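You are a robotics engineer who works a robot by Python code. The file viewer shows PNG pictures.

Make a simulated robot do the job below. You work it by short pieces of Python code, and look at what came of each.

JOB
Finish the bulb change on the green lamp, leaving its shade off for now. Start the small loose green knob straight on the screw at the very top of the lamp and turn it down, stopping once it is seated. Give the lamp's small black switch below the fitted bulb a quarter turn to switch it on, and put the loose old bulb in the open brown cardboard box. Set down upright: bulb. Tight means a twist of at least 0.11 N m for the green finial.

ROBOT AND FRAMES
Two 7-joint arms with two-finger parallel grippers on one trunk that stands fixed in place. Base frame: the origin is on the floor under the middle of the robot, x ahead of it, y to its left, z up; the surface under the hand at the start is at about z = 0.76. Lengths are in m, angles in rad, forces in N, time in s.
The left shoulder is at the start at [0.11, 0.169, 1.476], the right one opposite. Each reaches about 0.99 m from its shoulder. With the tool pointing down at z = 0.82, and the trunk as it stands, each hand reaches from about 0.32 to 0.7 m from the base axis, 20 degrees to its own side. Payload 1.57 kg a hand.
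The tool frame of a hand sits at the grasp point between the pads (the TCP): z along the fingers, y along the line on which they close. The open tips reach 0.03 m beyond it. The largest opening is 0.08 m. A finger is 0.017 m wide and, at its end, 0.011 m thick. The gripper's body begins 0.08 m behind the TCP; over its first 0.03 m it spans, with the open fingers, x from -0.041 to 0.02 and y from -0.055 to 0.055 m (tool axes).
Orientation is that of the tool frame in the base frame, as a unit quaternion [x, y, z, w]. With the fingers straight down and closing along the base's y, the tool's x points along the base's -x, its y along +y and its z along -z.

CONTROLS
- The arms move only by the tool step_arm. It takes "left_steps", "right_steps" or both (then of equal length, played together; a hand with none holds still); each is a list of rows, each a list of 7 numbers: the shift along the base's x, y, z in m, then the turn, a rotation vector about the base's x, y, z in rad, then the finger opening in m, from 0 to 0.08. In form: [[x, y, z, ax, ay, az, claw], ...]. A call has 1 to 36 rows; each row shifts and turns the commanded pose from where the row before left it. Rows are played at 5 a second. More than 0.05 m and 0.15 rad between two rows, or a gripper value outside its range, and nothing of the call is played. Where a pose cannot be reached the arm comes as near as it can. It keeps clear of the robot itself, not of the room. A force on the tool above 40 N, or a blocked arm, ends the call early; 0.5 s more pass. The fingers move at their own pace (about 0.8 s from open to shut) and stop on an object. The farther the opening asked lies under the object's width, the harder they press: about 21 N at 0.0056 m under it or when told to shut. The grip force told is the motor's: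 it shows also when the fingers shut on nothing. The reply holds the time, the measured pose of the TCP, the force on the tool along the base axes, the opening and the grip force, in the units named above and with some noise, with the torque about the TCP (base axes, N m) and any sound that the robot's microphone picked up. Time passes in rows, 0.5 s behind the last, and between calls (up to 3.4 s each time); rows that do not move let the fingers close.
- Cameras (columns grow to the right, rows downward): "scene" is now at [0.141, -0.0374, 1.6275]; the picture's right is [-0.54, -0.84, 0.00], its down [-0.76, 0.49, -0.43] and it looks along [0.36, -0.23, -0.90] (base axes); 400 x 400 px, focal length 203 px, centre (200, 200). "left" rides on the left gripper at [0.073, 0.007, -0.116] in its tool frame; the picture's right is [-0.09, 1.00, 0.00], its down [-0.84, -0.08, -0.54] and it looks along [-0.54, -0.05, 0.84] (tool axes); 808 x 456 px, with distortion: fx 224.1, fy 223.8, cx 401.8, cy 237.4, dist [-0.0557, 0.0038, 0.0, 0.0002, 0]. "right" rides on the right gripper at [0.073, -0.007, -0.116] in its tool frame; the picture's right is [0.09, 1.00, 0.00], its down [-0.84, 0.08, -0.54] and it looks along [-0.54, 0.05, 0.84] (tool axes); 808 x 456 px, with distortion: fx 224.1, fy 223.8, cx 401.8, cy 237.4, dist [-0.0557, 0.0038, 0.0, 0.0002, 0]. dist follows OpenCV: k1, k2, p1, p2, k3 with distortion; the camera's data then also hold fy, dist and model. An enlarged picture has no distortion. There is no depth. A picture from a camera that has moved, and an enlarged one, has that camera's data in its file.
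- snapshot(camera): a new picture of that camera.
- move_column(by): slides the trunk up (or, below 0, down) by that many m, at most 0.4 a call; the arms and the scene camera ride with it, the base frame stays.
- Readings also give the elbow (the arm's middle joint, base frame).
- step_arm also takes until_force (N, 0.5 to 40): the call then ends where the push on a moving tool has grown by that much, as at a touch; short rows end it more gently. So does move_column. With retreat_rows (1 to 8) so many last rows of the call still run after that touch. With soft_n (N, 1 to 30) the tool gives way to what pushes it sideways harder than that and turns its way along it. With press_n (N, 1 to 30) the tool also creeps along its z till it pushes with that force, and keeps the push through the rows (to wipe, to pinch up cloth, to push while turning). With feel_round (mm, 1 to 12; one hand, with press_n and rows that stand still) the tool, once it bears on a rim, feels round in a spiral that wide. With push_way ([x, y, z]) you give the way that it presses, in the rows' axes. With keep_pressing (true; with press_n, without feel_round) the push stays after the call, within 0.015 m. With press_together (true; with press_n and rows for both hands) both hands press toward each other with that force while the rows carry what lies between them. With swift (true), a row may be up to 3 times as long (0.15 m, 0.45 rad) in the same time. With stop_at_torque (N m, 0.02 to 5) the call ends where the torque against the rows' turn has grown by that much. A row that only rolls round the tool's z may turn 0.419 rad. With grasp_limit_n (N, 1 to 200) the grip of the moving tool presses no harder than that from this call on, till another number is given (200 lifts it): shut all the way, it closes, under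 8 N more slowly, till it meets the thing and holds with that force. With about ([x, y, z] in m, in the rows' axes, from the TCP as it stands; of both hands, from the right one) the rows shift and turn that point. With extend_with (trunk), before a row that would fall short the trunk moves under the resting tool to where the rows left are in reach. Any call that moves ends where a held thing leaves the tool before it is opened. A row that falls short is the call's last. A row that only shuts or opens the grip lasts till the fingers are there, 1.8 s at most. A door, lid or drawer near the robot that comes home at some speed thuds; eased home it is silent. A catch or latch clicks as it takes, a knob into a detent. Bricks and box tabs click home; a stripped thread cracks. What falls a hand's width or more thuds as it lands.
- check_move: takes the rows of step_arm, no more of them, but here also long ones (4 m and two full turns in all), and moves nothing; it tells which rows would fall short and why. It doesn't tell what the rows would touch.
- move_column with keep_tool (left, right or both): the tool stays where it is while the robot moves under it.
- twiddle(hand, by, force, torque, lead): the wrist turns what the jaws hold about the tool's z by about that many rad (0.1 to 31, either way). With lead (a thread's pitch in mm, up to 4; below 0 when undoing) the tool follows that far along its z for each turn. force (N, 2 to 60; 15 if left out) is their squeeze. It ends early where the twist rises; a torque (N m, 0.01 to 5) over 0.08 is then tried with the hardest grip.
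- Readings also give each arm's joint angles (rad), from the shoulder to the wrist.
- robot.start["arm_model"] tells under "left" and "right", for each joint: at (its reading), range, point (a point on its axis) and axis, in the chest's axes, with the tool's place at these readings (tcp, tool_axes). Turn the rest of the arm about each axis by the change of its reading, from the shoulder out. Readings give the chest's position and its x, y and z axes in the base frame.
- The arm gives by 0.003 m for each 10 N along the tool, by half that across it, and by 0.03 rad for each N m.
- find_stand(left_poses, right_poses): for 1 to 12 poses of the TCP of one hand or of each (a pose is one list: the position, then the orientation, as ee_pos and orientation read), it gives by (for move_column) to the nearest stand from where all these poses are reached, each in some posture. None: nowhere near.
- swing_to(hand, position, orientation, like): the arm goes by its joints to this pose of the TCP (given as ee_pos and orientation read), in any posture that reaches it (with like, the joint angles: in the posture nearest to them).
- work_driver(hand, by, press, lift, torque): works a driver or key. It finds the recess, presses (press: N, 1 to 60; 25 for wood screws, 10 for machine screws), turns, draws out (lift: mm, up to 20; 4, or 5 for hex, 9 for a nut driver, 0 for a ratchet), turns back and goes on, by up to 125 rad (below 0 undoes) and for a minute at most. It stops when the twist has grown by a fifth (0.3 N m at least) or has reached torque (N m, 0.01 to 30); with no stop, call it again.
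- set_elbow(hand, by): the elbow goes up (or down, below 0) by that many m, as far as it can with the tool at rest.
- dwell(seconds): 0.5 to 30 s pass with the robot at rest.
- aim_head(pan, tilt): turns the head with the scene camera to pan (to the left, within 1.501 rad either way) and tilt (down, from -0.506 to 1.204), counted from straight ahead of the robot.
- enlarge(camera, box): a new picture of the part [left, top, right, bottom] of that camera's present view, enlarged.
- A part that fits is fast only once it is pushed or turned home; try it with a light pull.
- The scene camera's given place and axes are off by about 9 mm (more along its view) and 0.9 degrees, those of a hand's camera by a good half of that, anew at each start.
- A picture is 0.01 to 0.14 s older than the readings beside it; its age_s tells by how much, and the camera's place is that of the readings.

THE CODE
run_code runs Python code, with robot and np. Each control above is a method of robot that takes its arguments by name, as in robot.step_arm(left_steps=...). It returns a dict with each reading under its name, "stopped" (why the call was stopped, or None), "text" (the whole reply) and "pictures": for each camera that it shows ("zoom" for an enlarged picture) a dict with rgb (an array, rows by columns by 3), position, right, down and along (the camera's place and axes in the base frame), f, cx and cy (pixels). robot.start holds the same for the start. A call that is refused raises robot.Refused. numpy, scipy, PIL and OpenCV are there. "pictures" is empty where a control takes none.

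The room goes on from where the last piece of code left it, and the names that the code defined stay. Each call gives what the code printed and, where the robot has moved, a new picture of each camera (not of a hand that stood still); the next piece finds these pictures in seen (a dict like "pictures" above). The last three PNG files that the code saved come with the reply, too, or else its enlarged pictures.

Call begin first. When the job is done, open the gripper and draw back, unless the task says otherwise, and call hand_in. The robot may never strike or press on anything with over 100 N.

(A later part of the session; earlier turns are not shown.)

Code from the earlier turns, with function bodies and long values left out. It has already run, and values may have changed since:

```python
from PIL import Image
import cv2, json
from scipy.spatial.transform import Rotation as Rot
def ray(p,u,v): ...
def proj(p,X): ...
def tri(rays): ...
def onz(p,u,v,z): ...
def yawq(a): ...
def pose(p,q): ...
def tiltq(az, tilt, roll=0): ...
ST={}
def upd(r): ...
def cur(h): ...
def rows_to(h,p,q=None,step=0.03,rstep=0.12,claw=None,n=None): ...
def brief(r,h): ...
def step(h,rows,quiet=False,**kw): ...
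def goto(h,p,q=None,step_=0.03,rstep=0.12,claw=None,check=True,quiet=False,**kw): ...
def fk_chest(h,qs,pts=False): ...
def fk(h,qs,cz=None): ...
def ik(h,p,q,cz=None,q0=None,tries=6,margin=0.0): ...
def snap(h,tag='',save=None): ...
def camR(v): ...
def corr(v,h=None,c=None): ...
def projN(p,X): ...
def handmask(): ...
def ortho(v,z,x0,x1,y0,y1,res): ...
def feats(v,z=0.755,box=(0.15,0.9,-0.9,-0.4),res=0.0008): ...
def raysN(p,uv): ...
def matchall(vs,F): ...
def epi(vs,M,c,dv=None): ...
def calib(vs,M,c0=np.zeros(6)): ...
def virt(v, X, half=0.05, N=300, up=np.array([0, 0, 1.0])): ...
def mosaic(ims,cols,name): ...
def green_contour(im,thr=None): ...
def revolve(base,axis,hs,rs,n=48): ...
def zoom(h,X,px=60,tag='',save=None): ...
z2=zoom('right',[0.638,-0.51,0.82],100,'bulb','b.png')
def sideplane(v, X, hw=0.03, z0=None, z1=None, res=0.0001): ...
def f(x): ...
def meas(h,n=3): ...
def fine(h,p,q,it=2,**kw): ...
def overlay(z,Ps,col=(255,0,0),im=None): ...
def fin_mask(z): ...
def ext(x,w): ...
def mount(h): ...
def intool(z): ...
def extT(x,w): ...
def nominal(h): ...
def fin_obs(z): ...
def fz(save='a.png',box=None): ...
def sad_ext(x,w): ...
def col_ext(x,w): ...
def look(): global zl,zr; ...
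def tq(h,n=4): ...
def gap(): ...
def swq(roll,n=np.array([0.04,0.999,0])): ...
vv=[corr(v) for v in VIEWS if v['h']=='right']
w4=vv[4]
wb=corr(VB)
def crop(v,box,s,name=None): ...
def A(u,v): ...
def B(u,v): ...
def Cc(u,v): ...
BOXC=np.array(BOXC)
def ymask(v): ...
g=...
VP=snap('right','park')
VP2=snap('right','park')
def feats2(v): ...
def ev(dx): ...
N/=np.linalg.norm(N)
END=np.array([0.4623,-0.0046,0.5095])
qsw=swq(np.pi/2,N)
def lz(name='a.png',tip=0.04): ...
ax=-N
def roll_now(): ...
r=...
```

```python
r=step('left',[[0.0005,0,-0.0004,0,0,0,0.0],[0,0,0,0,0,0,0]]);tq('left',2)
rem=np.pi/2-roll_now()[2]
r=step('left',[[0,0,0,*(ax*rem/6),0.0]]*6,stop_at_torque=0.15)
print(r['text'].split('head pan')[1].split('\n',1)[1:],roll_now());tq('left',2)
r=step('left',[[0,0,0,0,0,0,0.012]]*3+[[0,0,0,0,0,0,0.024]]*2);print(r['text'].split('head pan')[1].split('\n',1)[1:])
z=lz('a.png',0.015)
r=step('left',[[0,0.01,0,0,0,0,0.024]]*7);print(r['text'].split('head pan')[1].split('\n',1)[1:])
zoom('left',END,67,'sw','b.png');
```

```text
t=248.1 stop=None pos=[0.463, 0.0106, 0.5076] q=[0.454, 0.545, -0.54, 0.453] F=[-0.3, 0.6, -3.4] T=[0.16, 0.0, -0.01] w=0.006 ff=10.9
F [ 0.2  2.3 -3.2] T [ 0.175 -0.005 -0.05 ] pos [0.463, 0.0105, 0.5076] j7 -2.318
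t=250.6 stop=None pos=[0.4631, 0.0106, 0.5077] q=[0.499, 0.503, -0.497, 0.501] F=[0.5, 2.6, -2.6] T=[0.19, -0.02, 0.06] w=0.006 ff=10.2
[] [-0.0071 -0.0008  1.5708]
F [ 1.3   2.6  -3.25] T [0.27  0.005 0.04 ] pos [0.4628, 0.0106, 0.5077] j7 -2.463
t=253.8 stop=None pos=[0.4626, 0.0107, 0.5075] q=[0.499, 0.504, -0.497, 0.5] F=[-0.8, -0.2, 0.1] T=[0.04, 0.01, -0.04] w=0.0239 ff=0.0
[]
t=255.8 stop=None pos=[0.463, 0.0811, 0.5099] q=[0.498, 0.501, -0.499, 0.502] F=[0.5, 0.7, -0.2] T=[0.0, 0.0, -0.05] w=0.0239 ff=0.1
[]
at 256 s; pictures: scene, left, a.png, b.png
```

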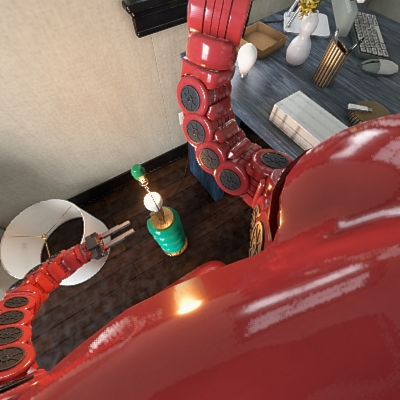

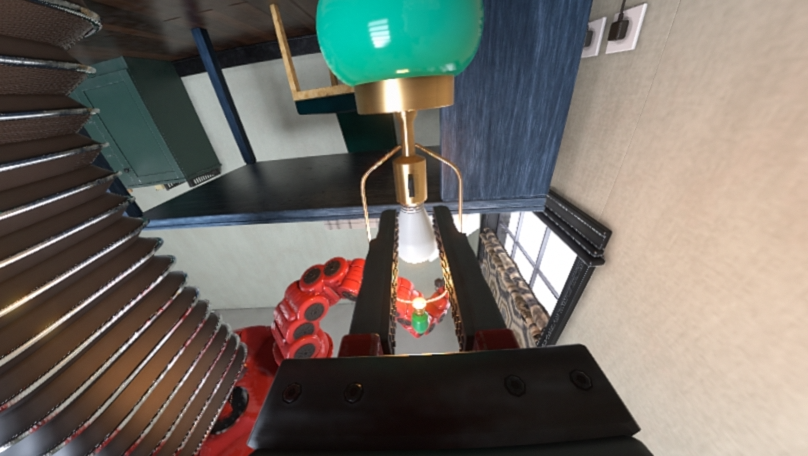

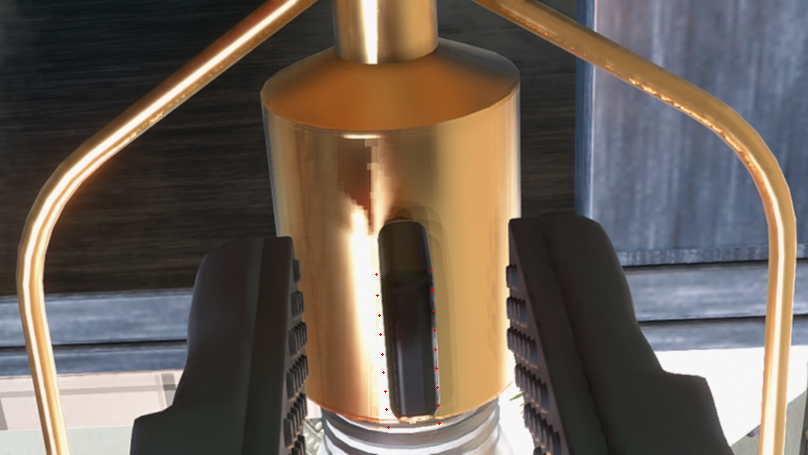

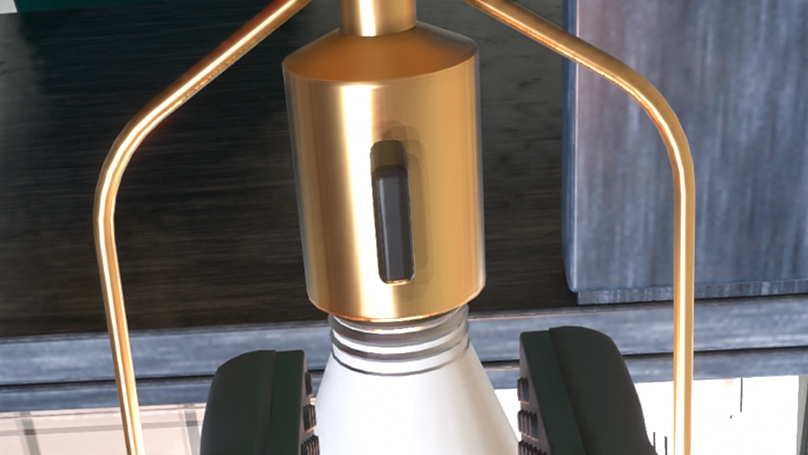

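```python
r=goto('left',[0.50,0.16,0.54],tiltq(-1.45,1.5),claw=0.08)
print(ST['left_joint angles'],ST['left_elbow'])
for p,q in [([0.66,0.15,0.72],tiltq(-1.2,1.4)),([0.76,0.05,0.90],tiltq(-1.2,1.2))]:
    r=goto('left',p,q)
    if r is None:break
    print(ST['left_joint angles'],ST['left_elbow'],ST['chest position'],ST['right_ee_pos'])
```

```text
t=257.1 stop=None pos=[0.4987, 0.1604, 0.5393] q=[0.487, 0.548, -0.452, 0.508] F=[-0.2, 0.5, -0.4] T=[0.02, 0.0, -0.01] w=0.0797 ff=0.0
[1.405, 0.347, -0.384, -0.112, 0.853, -0.557, -2.368] [0.33, 0.4099, 0.7001]
t=259.7 stop=None pos=[0.6593, 0.1484, 0.7217] q=[0.431, 0.63, -0.365, 0.533] F=[0.2, 0.2, -0.1] T=[-0.01, 0.01, 0.02] w=0.0797 ff=0.0
[1.473, 0.456, -0.625, -0.066, 1.274, -0.442, -1.868] [0.3818, 0.3801, 0.8295] [0.0035, 0.001, 0.9735] [0.6601, -0.4514, 0.9959]
t=262.2 stop=None pos=[0.7612, 0.0507, 0.8991] q=[0.465, 0.681, -0.319, 0.467] F=[0.1, -0.1, 0.3] T=[-0.03, -0.01, 0.0] w=0.0797 ff=0.0
[0.846, 0.607, -0.414, 0.009, 1.307, -0.435, -1.241] [0.4815, 0.299, 0.9684] [0.0036, -0.0005, 0.967] [0.6601, -0.4517, 0.996]
at 262 s; pictures: scene, left
```

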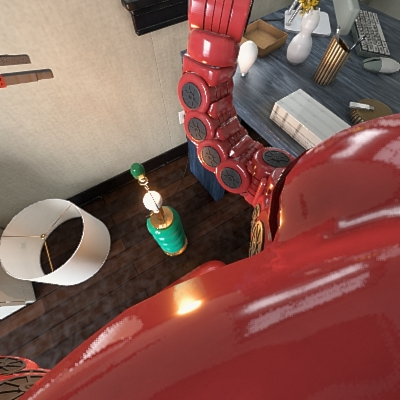

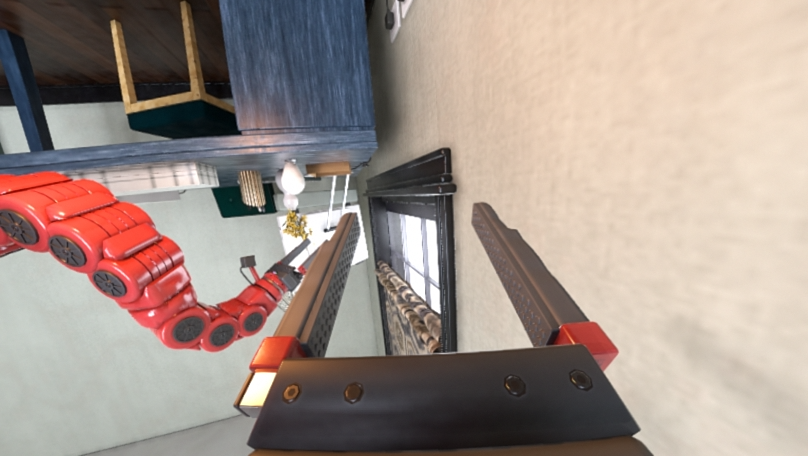

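```python
ok=np.ones(len(g),bool)
for v in (wb,vv[6],corr(VP),corr(VP2)):
    uv,dz=projN(v,g);u=np.round(np.nan_to_num(np.clip(uv,-1e4,1e4))).astype(int);ins=(u[:,0]>=0)&(u[:,0]<808)&(u[:,1]>=0)&(u[:,1]<456)&(dz>0)
    m=ymask(v);hit=np.zeros(len(g),bool);hit[ins]=m[u[ins,1],u[ins,0]]>0;ok&=hit
FL=g[ok];print(len(FL),FL.min(0),FL.max(0))
for z in np.arange(0.88,1.06,0.02):
    s=FL[abs(FL[:,2]-z)<0.0101]
    if len(s):print(round(z,2),s[:,:2].min(0),s[:,:2].max(0))
def chk(h,poses,claw=0.08):
    p0,R0=cur(h);rows=[]
    for p,q in poses:
        R1=Rot.from_quat(q);rows.append(list(map(float,np.r_[np.array(p)-p0,(R1*R0.inv()).as_rotvec(),claw])));p0,R0=np.array(p),R1
    return robot.check_move(**{h+'_steps':rows})['text']
for az in (-0.8,-0.95,-1.1):
  for t in (1.1,):
    q=tiltq(az,t);zt=Rot.from_quat(q).apply([0,0,1])
    B0=np.array([0.64,-0.51,0.824])
    for PB in ([0.730,-0.638],[0.74,-0.65]):
        print(az,t,PB,chk('right',[(B0-zt*0.09+[0,0,0.06],q),(B0-zt*0.09,q),(B0,q),(B0+[0,0,0.055],q),([*PB,0.88],q),([*PB,0.826],q),(np.array([*PB,0.826])-zt*0.08,q)]))
```

```text
3196 [ 0.565 -0.795  0.895] [ 0.695 -0.615  1.01 ]
0.9 [ 0.59 -0.73] [ 0.64  -0.635]
0.92 [ 0.58  -0.795] [ 0.695 -0.635]
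0.94 [ 0.58  -0.795] [ 0.695 -0.625]
0.96 [ 0.565 -0.775] [ 0.67  -0.615]
0.98 [ 0.565 -0.74 ] [ 0.68  -0.615]
1.0 [ 0.58  -0.725] [ 0.665 -0.625]
1.02 [ 0.62  -0.685] [ 0.63  -0.655]
-0.8 1.1 [0.73, -0.638] every row is in reach
-0.8 1.1 [0.74, -0.65] every row is in reach
-0.95 1.1 [0.73, -0.638] every row is in reach
-0.95 1.1 [0.74, -0.65] every row is in reach
-1.1 1.1 [0.73, -0.638] every row is in reach
-1.1 1.1 [0.74, -0.65] every row is in reach
at 262 s; pictures: scene
```

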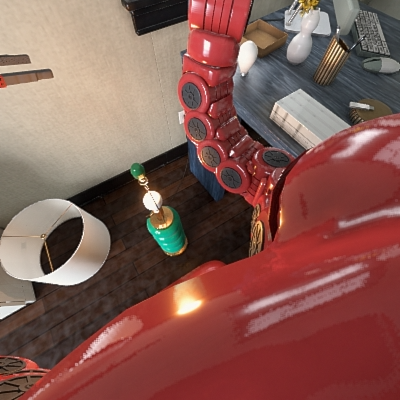

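```python
qb=tiltq(-0.65,1.1)
r=goto('right',[0.63,-0.48,0.95],qb,claw=0.08)
print('elbow',ST['right_elbow'],ST['right_joint angles'],ST['chest position'])
r=goto('right',[0.622,-0.496,0.895],qb,step_=0.015,until_force=4)
print('elbow',ST['right_elbow'],ST['right_joint angles'],ST['chest position'])
VQ=snap('right','bulb')
ZQ=zoom('right',[0.64,-0.51,0.81],170,'bulb','a.png')
ZL=zoom('left',[0.64,-0.51,0.83],67,'bulb','b.png')
```

```text
t=263.7 stop=None pos=[0.6304, -0.4792, 0.952] q=[0.27, 0.808, -0.167, 0.497] F=[0.1, -0.7, -0.2] T=[-0.01, 0.0, -0.02] w=0.0802 ff=0.1
elbow [0.4209, -0.2305, 0.9102] [0.686, 0.36, -0.52, 0.504, -1.038, -0.593, -0.4] [0.0035, -0.0001, 0.9744]
t=266.7 stop=None pos=[0.623, -0.4958, 0.8943] q=[0.274, 0.809, -0.168, 0.493] F=[-0.5, -0.5, -0.5] T=[-0.02, -0.01, 0.0] w=0.0802 ff=0.0
elbow [0.4133, -0.2306, 0.8662] [0.681, 0.3, -0.518, 0.527, -0.99, -0.557, -0.468] [0.0034, -0.0001, 0.9744]
at 267 s; pictures: scene, right, a.png, b.png
```

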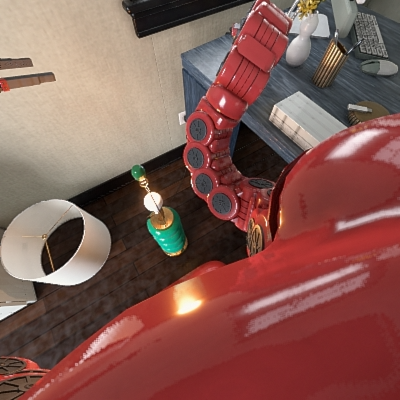

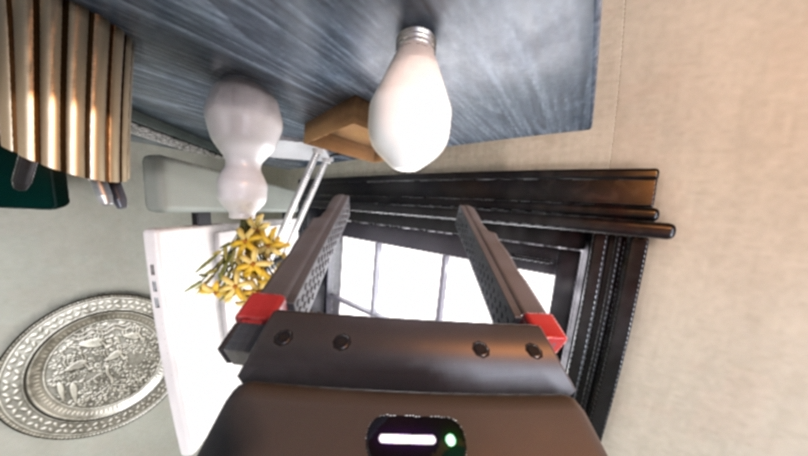

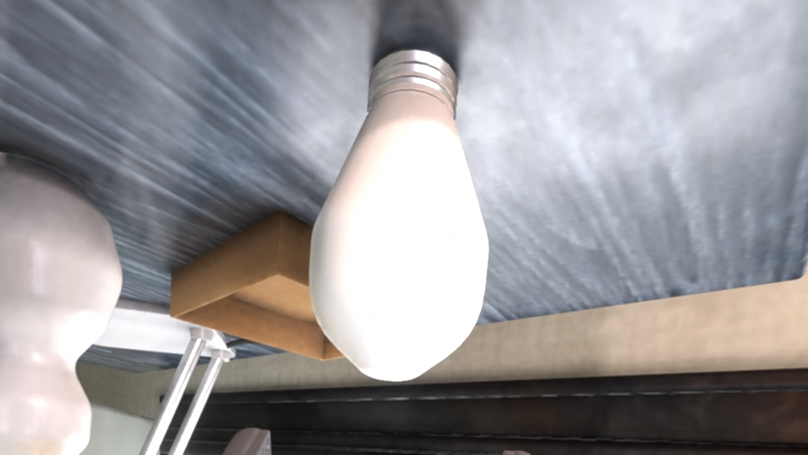

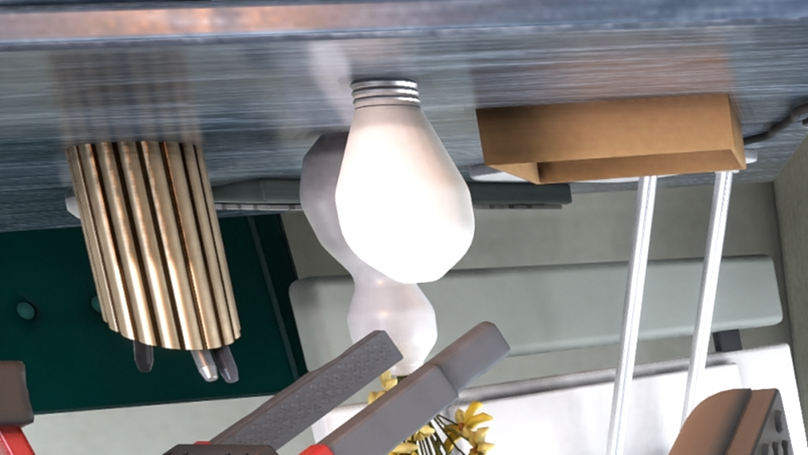

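```python
wq=corr(ZQ);wl=corr(ZL)
rays=[ray(wq,399.5,268),ray(wl,405,208),ray(w4,*A(826,217)),ray(wb,*B(136,137))]
print(tri(rays))
# cap's near bottom edge on the desk and its side edges
e=onz(wq,415,50,0.7633);l=onz(wq,371,70,0.7633);r_=onz(wq,457,76,0.7633);print(e,l,r_,(l+r_)/2,np.linalg.norm(l-r_))
Bc=tri(rays)[0]
im1=sideplane(wq,Bc,0.05,0.75,0.87,0.0002);im2=sideplane(wl,Bc,0.05,0.75,0.87,0.0002);im3=sideplane(corr(z2),Bc,0.05,0.75,0.87,0.0002)
Image.fromarray(np.hstack([im1,im2,im3])).save('a.png')
```

```text
(array([ 0.6386, -0.509 ,  0.8175]), [0.0003, 0.0014, 0.0008, 0.0018])
[ 0.626  -0.501   0.7633] [ 0.6253 -0.5163  0.7633] [ 0.6398 -0.4944  0.7633] [ 0.6326 -0.5053  0.7633] 0.026312529422330987
at 267 s; pictures: a.png
```

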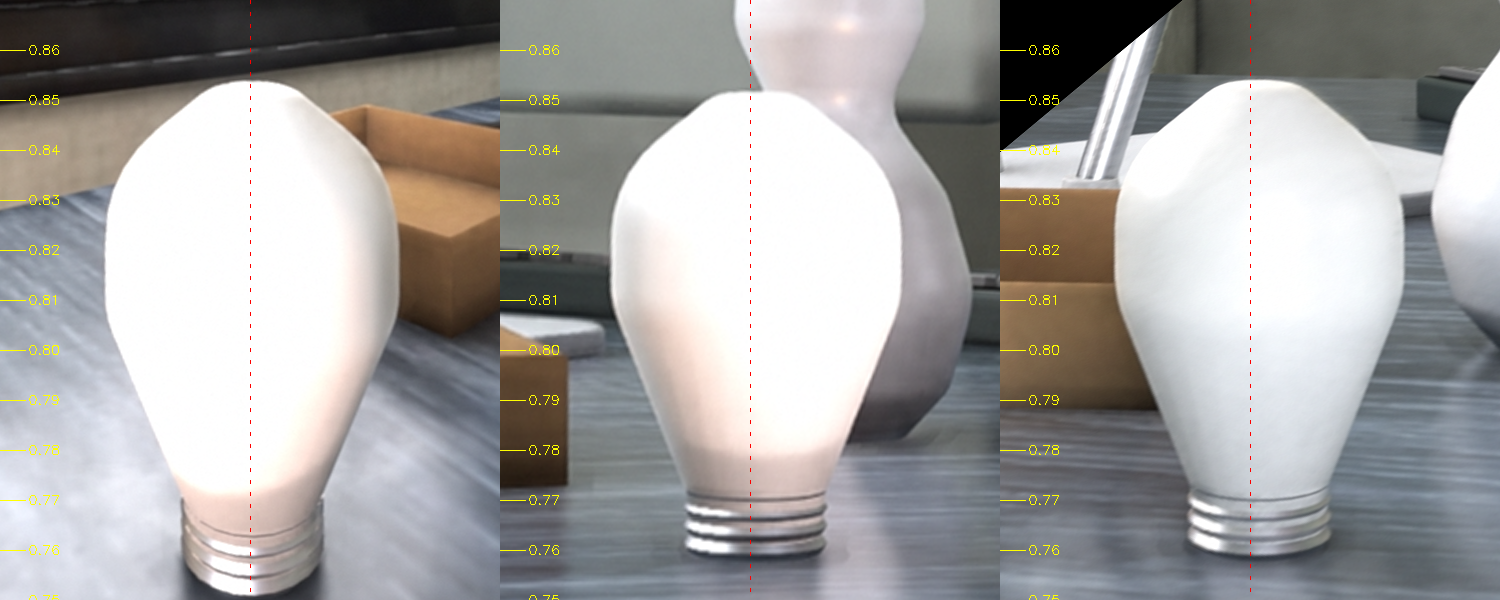

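```python
BULB=np.array([0.6371,-0.5087,0.8215]);Rb=Rot.from_quat(qb)
PG=BULB-Rb.apply([0,0.0012,0.004])
print(PG)
r=goto('right',PG+[0,0,0.06],qb,step_=0.01,until_force=3)
r=goto('right',PG+[0,0,0.03],qb,step_=0.01,until_force=3)
print('elbow',ST['right_elbow'],ST['right_joint angles'],ST['chest position'])
BH=np.array([0,0.009,0.0485,0.0655,0.079,0.0895]);BR=np.array([0.014,0.0142,0.0288,0.0288,0.022,0.009])
def bz(name='a.png'):
    z=dict(robot.enlarge(camera='right',box=[244,110,564,291])['pictures']['zoom']);z['h']='right'
    Image.fromarray(z['rgb'][::-1,::-1]).save(name);return z
z=bz()
ZL=zoom('left',[0.62,-0.48,0.83],80,'bulb');Image.fromarray(ZL['rgb'][::-1,::-1]).save('b.png')
```

```text
[ 0.6335 -0.5075  0.8233]
t=268.5 stop=None pos=[0.6331, -0.5078, 0.8838] q=[0.272, 0.808, -0.163, 0.497] F=[-0.2, 0.4, -0.1] T=[-0.02, 0.04, 0.03] w=0.0802 ff=0.1
t=270.3 stop=None pos=[0.6331, -0.5067, 0.8533] q=[0.273, 0.807, -0.169, 0.495] F=[-0.6, -1.1, -0.4] T=[0.01, 0.02, -0.01] w=0.0802 ff=0.0
elbow [0.4068, -0.2363, 0.8332] [0.733, 0.281, -0.524, 0.508, -0.927, -0.527, -0.433] [0.003, -0.0006, 0.9551]
at 270 s; pictures: scene, right, a.png, b.png
```

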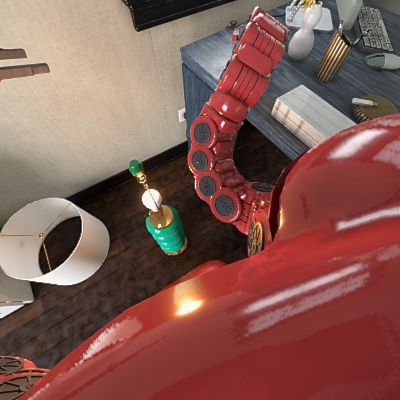

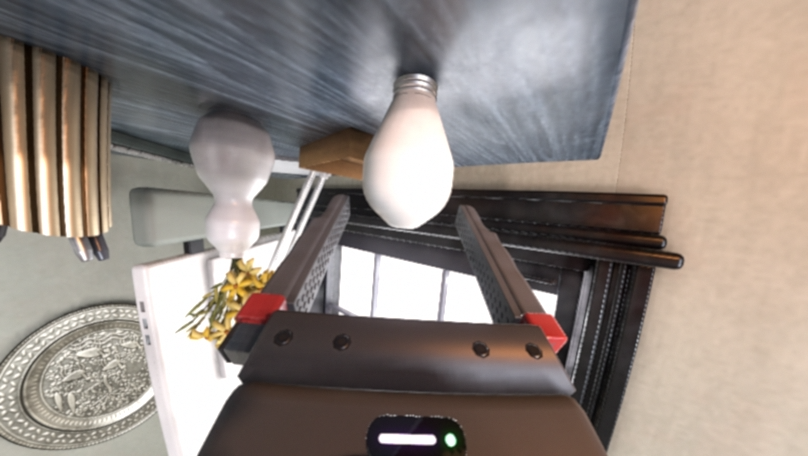

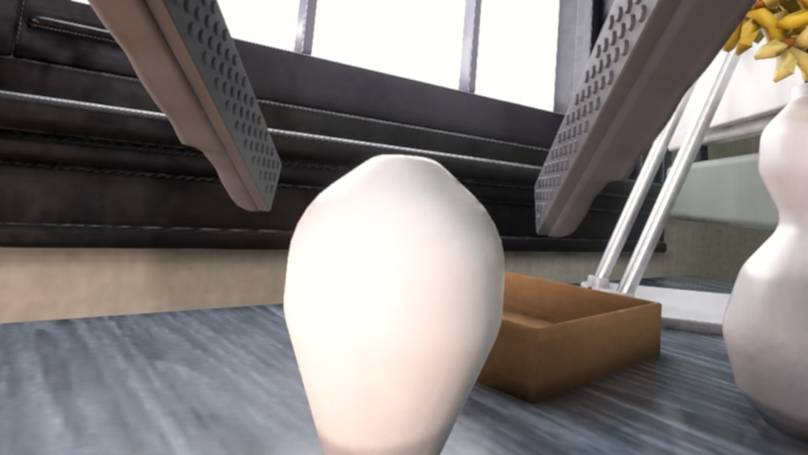

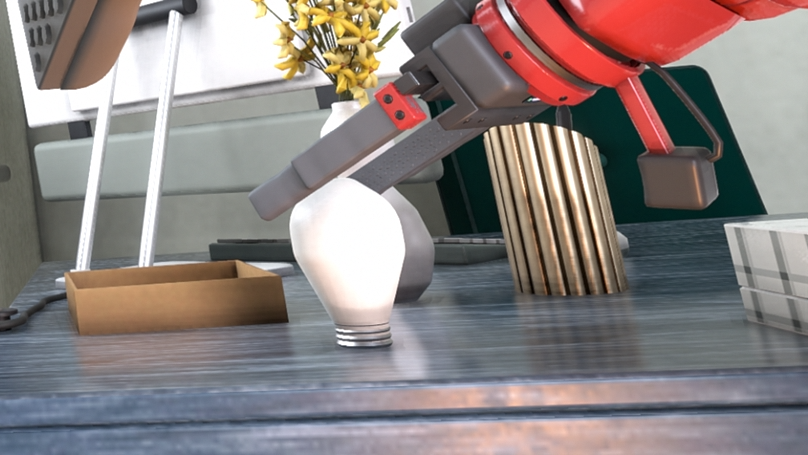

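```python
r=goto('right',PG,qb,step_=0.006,until_force=2.5)
print('elbow',ST['right_elbow'],ST['right_joint angles'],ST['chest position'])
r=step('right',[[0,0,0,0,0,0,0.072]]*2)
def bz(name='a.png'):
    z=dict(robot.enlarge(camera='right',box=[244,110,564,291])['pictures']['zoom']);z['h']='right'
    w=intool(z);im=z['rgb'].copy();Rt=cur('right')[1];up=Rt.inv().apply([0,0,1.])
    base=np.array([0,0.0012,0.004])-up*(0.8215-0.7633)
    for uv in projN(w,revolve(base,up,BH,BR,36))[0]:cv2.circle(im,(int(round(uv[0])),int(round(uv[1]))),1,(255,0,0),-1)
    Image.fromarray(im[::-1,::-1]).save(name);return z
z=bz()
ZL=zoom('left',[0.62,-0.48,0.83],80,'bulb');Image.fromarray(ZL['rgb'][::-1,::-1]).save('b.png')
```

```text
t=271.9 stop=None pos=[0.6327, -0.5074, 0.8233] q=[0.269, 0.809, -0.167, 0.495] F=[0.4, 0.4, -0.3] T=[0.01, 0.02, -0.02] w=0.0802 ff=0.1
elbow [0.4056, -0.2345, 0.8079] [0.728, 0.262, -0.518, 0.513, -0.892, -0.517, -0.456] [0.0019, -0.0009, 0.9431]
t=272.7 stop=None pos=[0.6325, -0.5072, 0.823] q=[0.269, 0.809, -0.167, 0.495] F=[0.0, 0.2, -0.3] T=[-0.01, -0.01, 0.03] w=0.0724 ff=0.2
at 273 s; pictures: scene, right, a.png, b.png
```

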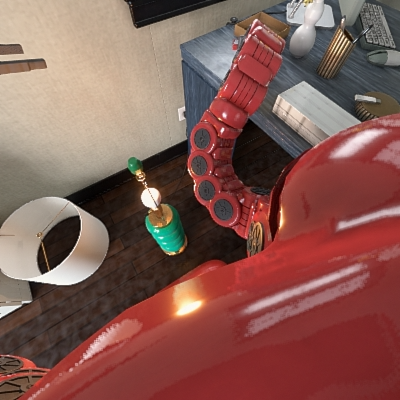

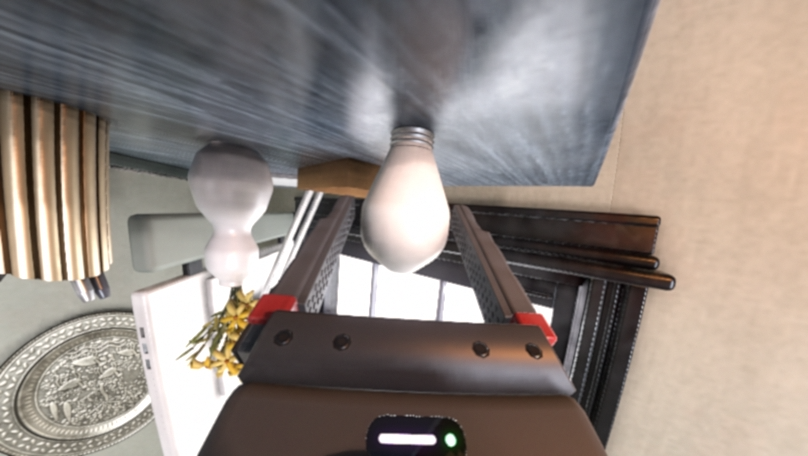

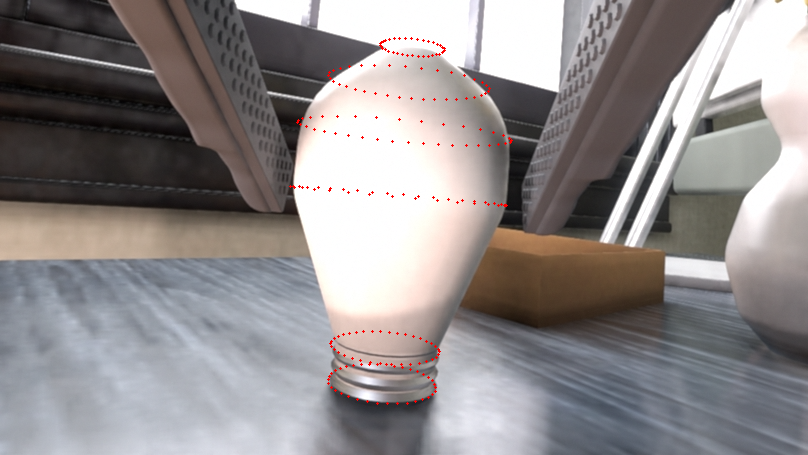

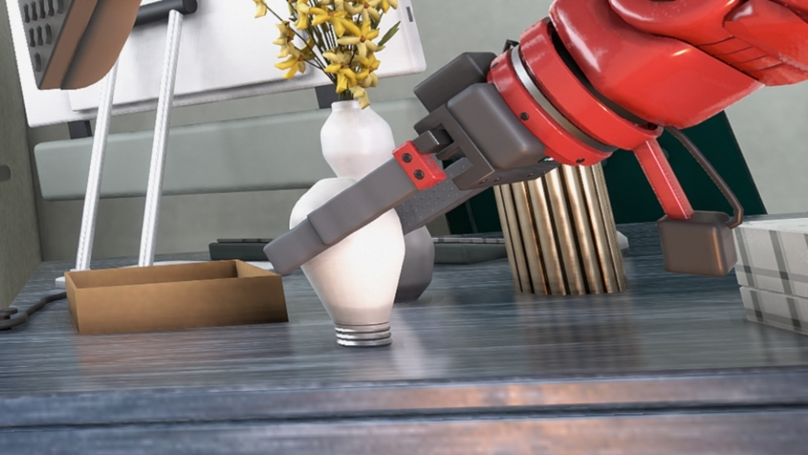

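```python
ZB0=z
r=step('right',[[0,0,0,0,0,0,0.063]]*2,grasp_limit_n=7)
r=step('right',[[0,0,0,0,0,0,0.0]]*8,grasp_limit_n=7)
tq('right',2);PPICK=cur('right')
ZB1=bz('a.png')
if 0.052<ST['right_grip_width']<0.061:
    r=upd(robot.move_column(by=0.02));brief(r,'right')
    ZB2=bz('b.png')
    ZL=zoom('left',[0.62,-0.48,0.83],80,'bulb');Image.fromarray(ZL['rgb'][::-1,::-1]).save('c.png')
```

```text
t=273.5 stop=None pos=[0.6332, -0.5071, 0.8233] q=[0.269, 0.81, -0.168, 0.493] F=[0.1, -1.0, 0.4] T=[0.03, 0.02, 0.0] w=0.0631 ff=0.0
t=275.7 stop=None pos=[0.6324, -0.5091, 0.8244] q=[0.269, 0.81, -0.167, 0.494] F=[0.3, 0.0, 0.4] T=[0.01, 0.03, 0.03] w=0.0567 ff=5.5
F [-0.05  0.55  0.1 ] T [-0.005  0.     0.   ] pos [0.6324, -0.5091, 0.8244] j7 -0.452
t=277.6 stop=None pos=[0.6335, -0.5059, 0.8435] q=[0.269, 0.81, -0.167, 0.493] F=[-0.2, 0.6, -0.8] T=[0.03, 0.01, 0.01] w=0.0567 ff=6.1
at 278 s; pictures: scene, right, left, a.png, b.png, c.png
```

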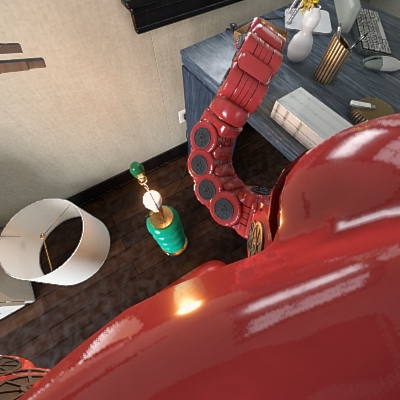

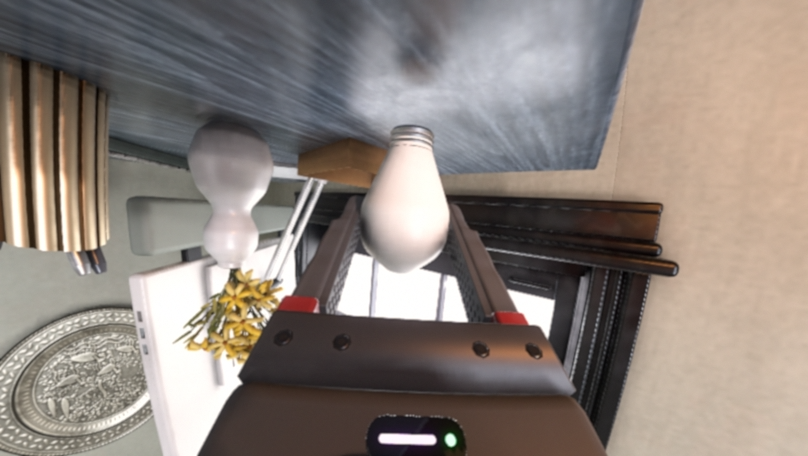

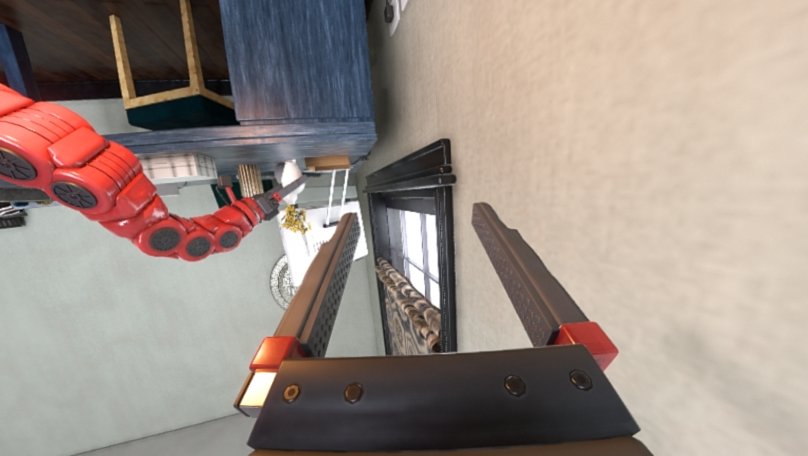

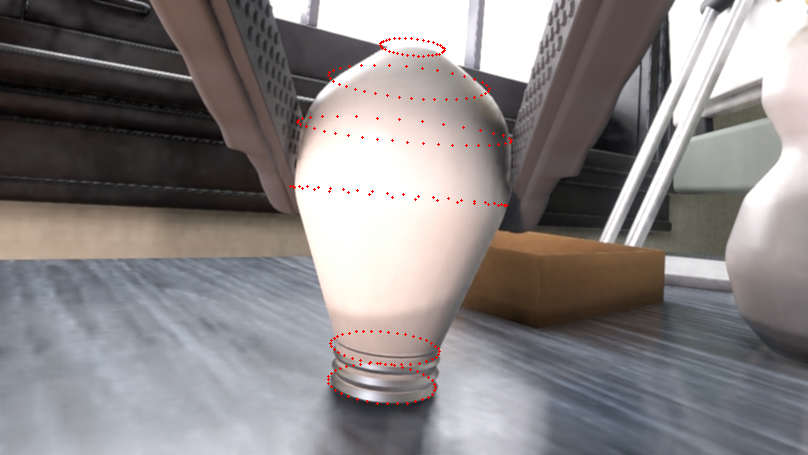

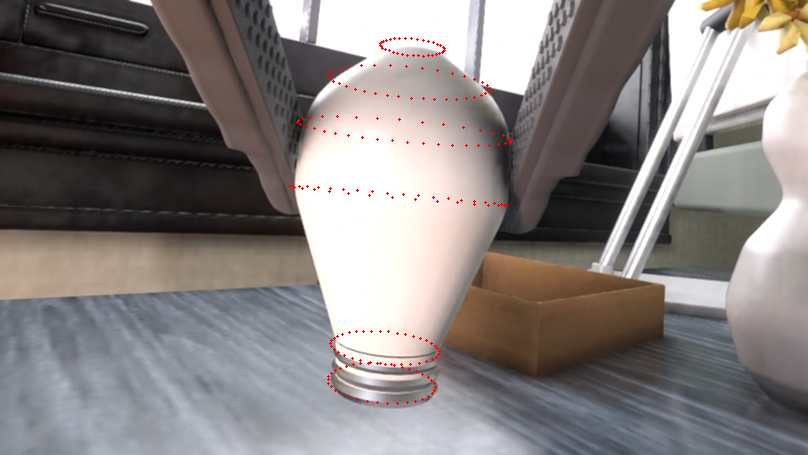

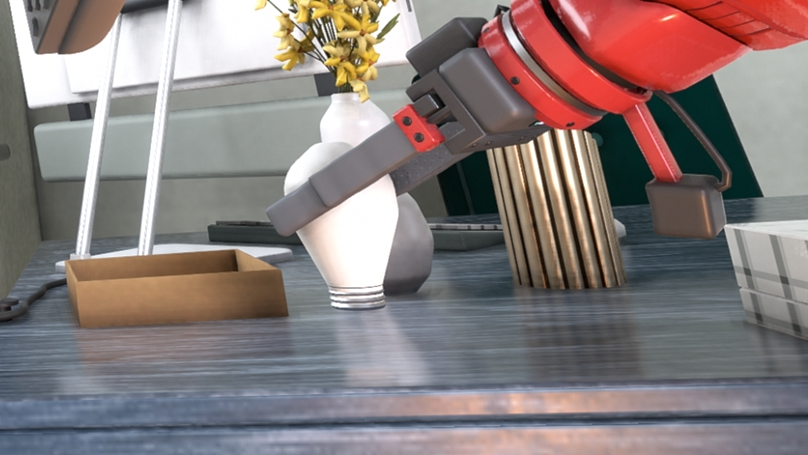

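```python
r=step('right',[[0,0,0,0,0,0,0.0]]*2,grasp_limit_n=10)
r=step('right',[[0,0,0.008,0,0,0,0.0]]*5)
ZB3=bz('a.png')
qp=tiltq(-1.1,1.1);Rp=Rot.from_quat(qp)
BP=np.array([0.741,-0.651,0.8215+0.003])
PP=BP-Rp.apply([0,0.0012,0.004]);print(PP)
print(chk('right',[([0.68,-0.54,0.885],tiltq(-0.95,1.1)),([PP[0],PP[1],0.885],qp),(PP-[0,0,0.006],qp)],0.0))
print('elbow',ST['right_elbow'],ST['right_joint angles'],ST['chest position'])
```

```text
t=278.3 stop=None pos=[0.6331, -0.5059, 0.8436] q=[0.269, 0.809, -0.168, 0.495] F=[-0.2, 0.4, -1.2] T=[0.0, 0.03, -0.01] w=0.0567 ff=9.9
t=279.7 stop=None pos=[0.6339, -0.508, 0.8838] q=[0.267, 0.809, -0.168, 0.496] F=[0.4, 0.2, -0.4] T=[0.0, 0.01, -0.01] w=0.0567 ff=9.9
[ 0.7383 -0.6484  0.8263]
every row is in reach
elbow [0.4136, -0.2475, 0.8523] [0.74, 0.304, -0.51, 0.506, -0.916, -0.552, -0.424] [0.0033, 0.0003, 0.9611]
at 280 s; pictures: scene, right, a.png
```

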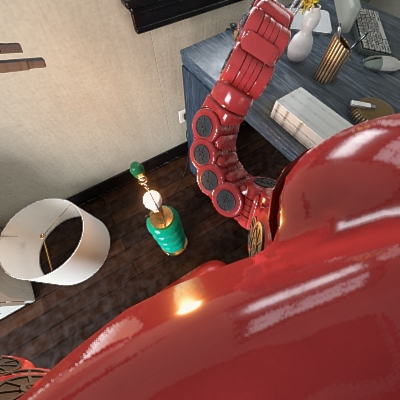

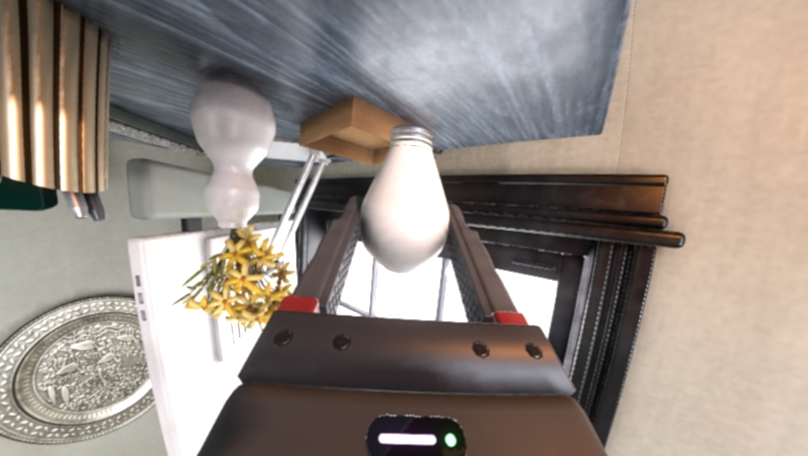

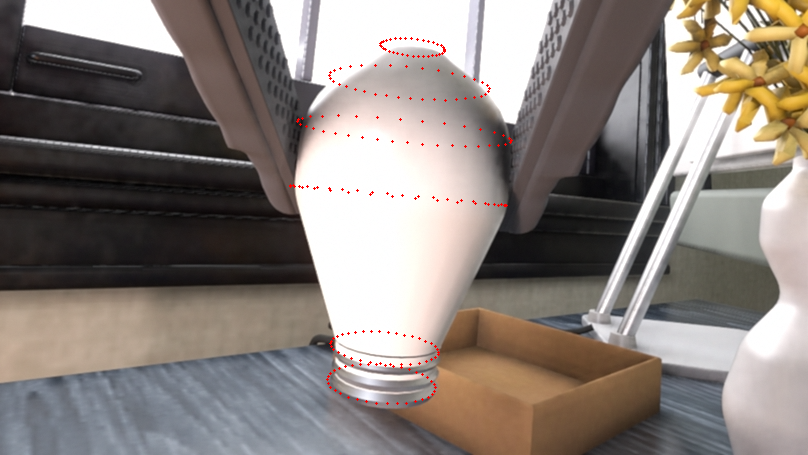

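```python
def clearance(p,q,w=0.057):
    Rt=Rot.from_quat(q)
    vase=revolve(np.array([0.599,-0.696,0.7633]),np.array([0,0,1.]),[0.01,0.035,0.06,0.085,0.11,0.14],[0.025,0.034,0.028,0.018,0.026,0.013],24)
    out=[]
    for pts in (FL,vase):
        L_=Rt.inv().apply(pts-p)
        ds=[]
        for lo,hi in [([-0.01,-w/2-0.018,-0.08],[0.01,w/2+0.018,0.03]),([-0.043,-0.058,-0.13],[0.025,0.058,-0.075]),([-0.04,-0.04,-0.22],[0.04,0.04,-0.13]),([0,-0.02,-0.155],[0.1,0.02,-0.11])]:
            d=np.maximum(np.maximum(np.array(lo)-L_,L_-np.array(hi)),0);ds.append(np.linalg.norm(d,axis=1).min())
        out.append(np.round(ds,3))
    return out
for p,q in [([0.69,-0.545,0.878],tiltq(-1.0,1.1)),([0.715,-0.60,0.876],qp),([PP[0],PP[1],0.875],qp),(PP,qp)]:
    print(p,clearance(np.array(p),q))
r=goto('right',[0.69,-0.545,0.878],tiltq(-1.0,1.1),step_=0.006,rstep=0.04,until_force=4)
print('elbow',ST['right_elbow'],ST['right_joint angles'],ST['chest position'])
ZB4=bz('a.png')
ZL=zoom('left',[0.69,-0.56,0.85],80,'bulb');Image.fromarray(ZL['rgb'][::-1,::-1]).save('b.png')
```

```text
[0.69, -0.545, 0.878] [array([0.08 , 0.085, 0.133, 0.151]), array([0.095, 0.153, 0.21 , 0.205])]
[0.715, -0.6, 0.876] [array([0.065, 0.046, 0.094, 0.112]), array([0.074, 0.114, 0.169, 0.165])]
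[np.float64(0.7383135583602871), np.float64(-0.6483673131112), 0.875] [array([0.053, 0.027, 0.057, 0.082]), array([0.073, 0.08 , 0.13 , 0.131])]
[ 0.7383 -0.6484  0.8263] [array([0.075, 0.048, 0.069, 0.102]), array([0.069, 0.069, 0.114, 0.122])]
t=283.1 stop=None pos=[0.6902, -0.5442, 0.8779] q=[0.409, 0.749, -0.248, 0.458] F=[-0.5, -0.1, -0.7] T=[0.01, 0.0, 0.0] w=0.0567 ff=9.9
elbow [0.4529, -0.2743, 0.8572] [0.723, 0.375, -0.377, 0.349, -0.997, -0.506, 0.272] [0.0035, 0.0002, 0.9611]
at 283 s; pictures: scene, right, a.png, b.png
```

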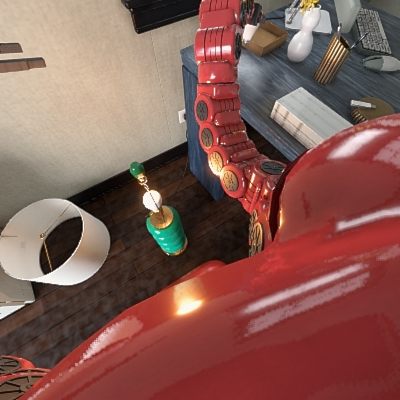

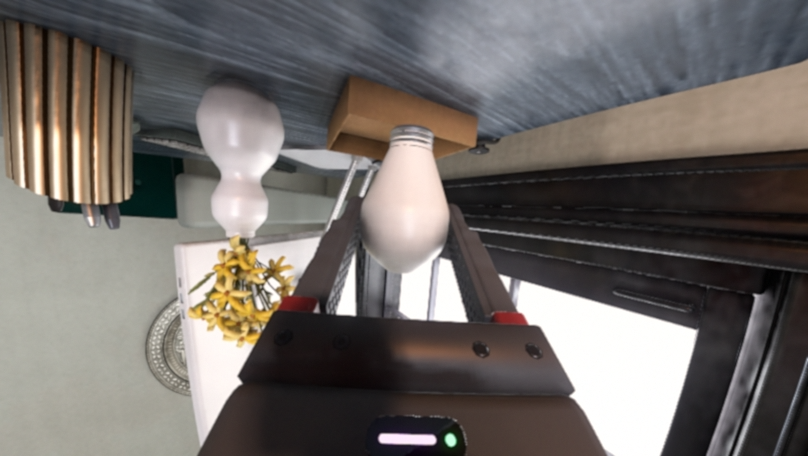

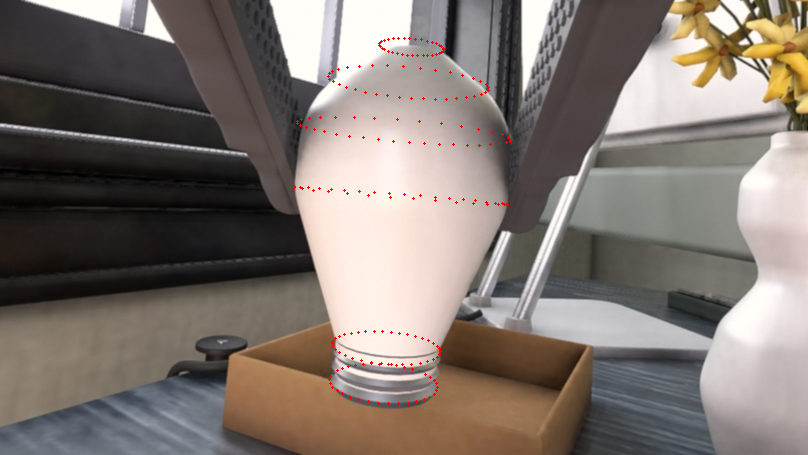

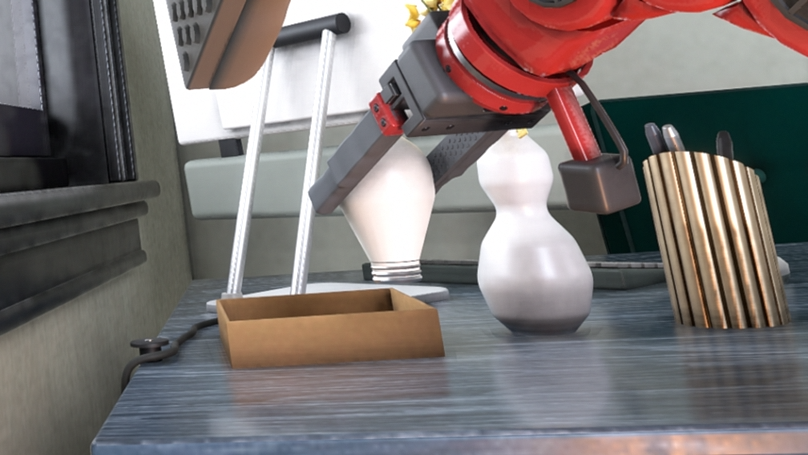

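```python
BP=np.array([0.742,-0.647,0.8245]);PP=BP-Rp.apply([0,0.0012,0.004])
r=goto('right',[0.718,-0.595,0.876],qp,step_=0.006,rstep=0.04,until_force=3)
print('elbow',ST['right_elbow'],ST['right_joint angles'],ST['chest position'])
if r is not None and not r['stopped']:
    r=goto('right',[PP[0],PP[1],0.872],qp,step_=0.005,rstep=0.04,until_force=3)
print('elbow',ST['right_elbow'],ST['right_joint angles'],ST['chest position'])
ZB4=bz('a.png')
ZL=zoom('left',[0.72,-0.61,0.85],80,'bulb');Image.fromarray(ZL['rgb'][::-1,::-1]).save('b.png')
v=snap('right','place');w=corr(v);im=v['rgb'].copy()
p,Rt=cur('right');bb=p+Rt.apply([0,0.0012,0.004]);print('bulb xy',bb)
for uv in projN(w,np.r_[revolve(np.array([bb[0],bb[1],0.766]),np.array([0,0,1.]),[0],[0.014],24),np.c_[BOXC[:,:2],[0.798]*4]])[0]:cv2.circle(im,(int(round(uv[0])),int(round(uv[1]))),1,(255,0,0),-1)
Image.fromarray(cv2.resize(im[0:300,200:600][::-1,::-1],None,fx=2.5,fy=2.5,interpolation=cv2.INTER_CUBIC)).save('c.png')
```

```text
t=285.8 stop=None pos=[0.7164, -0.5938, 0.8771] q=[0.448, 0.724, -0.276, 0.446] F=[0.2, 0.1, 0.4] T=[0.0, 0.02, -0.02] w=0.0567 ff=10.1
elbow [0.4685, -0.3205, 0.8807] [0.733, 0.445, -0.278, 0.239, -0.873, -0.475, 0.562] [0.0036, -0.0, 0.9611]
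t=288.9 stop=None pos=[0.7398, -0.6453, 0.8707] q=[0.447, 0.727, -0.271, 0.446] F=[-0.9, 0.4, -0.6] T=[0.0, -0.01, -0.01] w=0.0567 ff=10.4
elbow [0.4716, -0.3677, 0.9203] [0.724, 0.518, -0.187, 0.124, -0.712, -0.396, 0.712] [0.0036, -0.0001, 0.9611]
bulb xy [ 0.7425 -0.6479  0.8689]
at 289 s; pictures: scene, right, a.png, b.png, c.png
```

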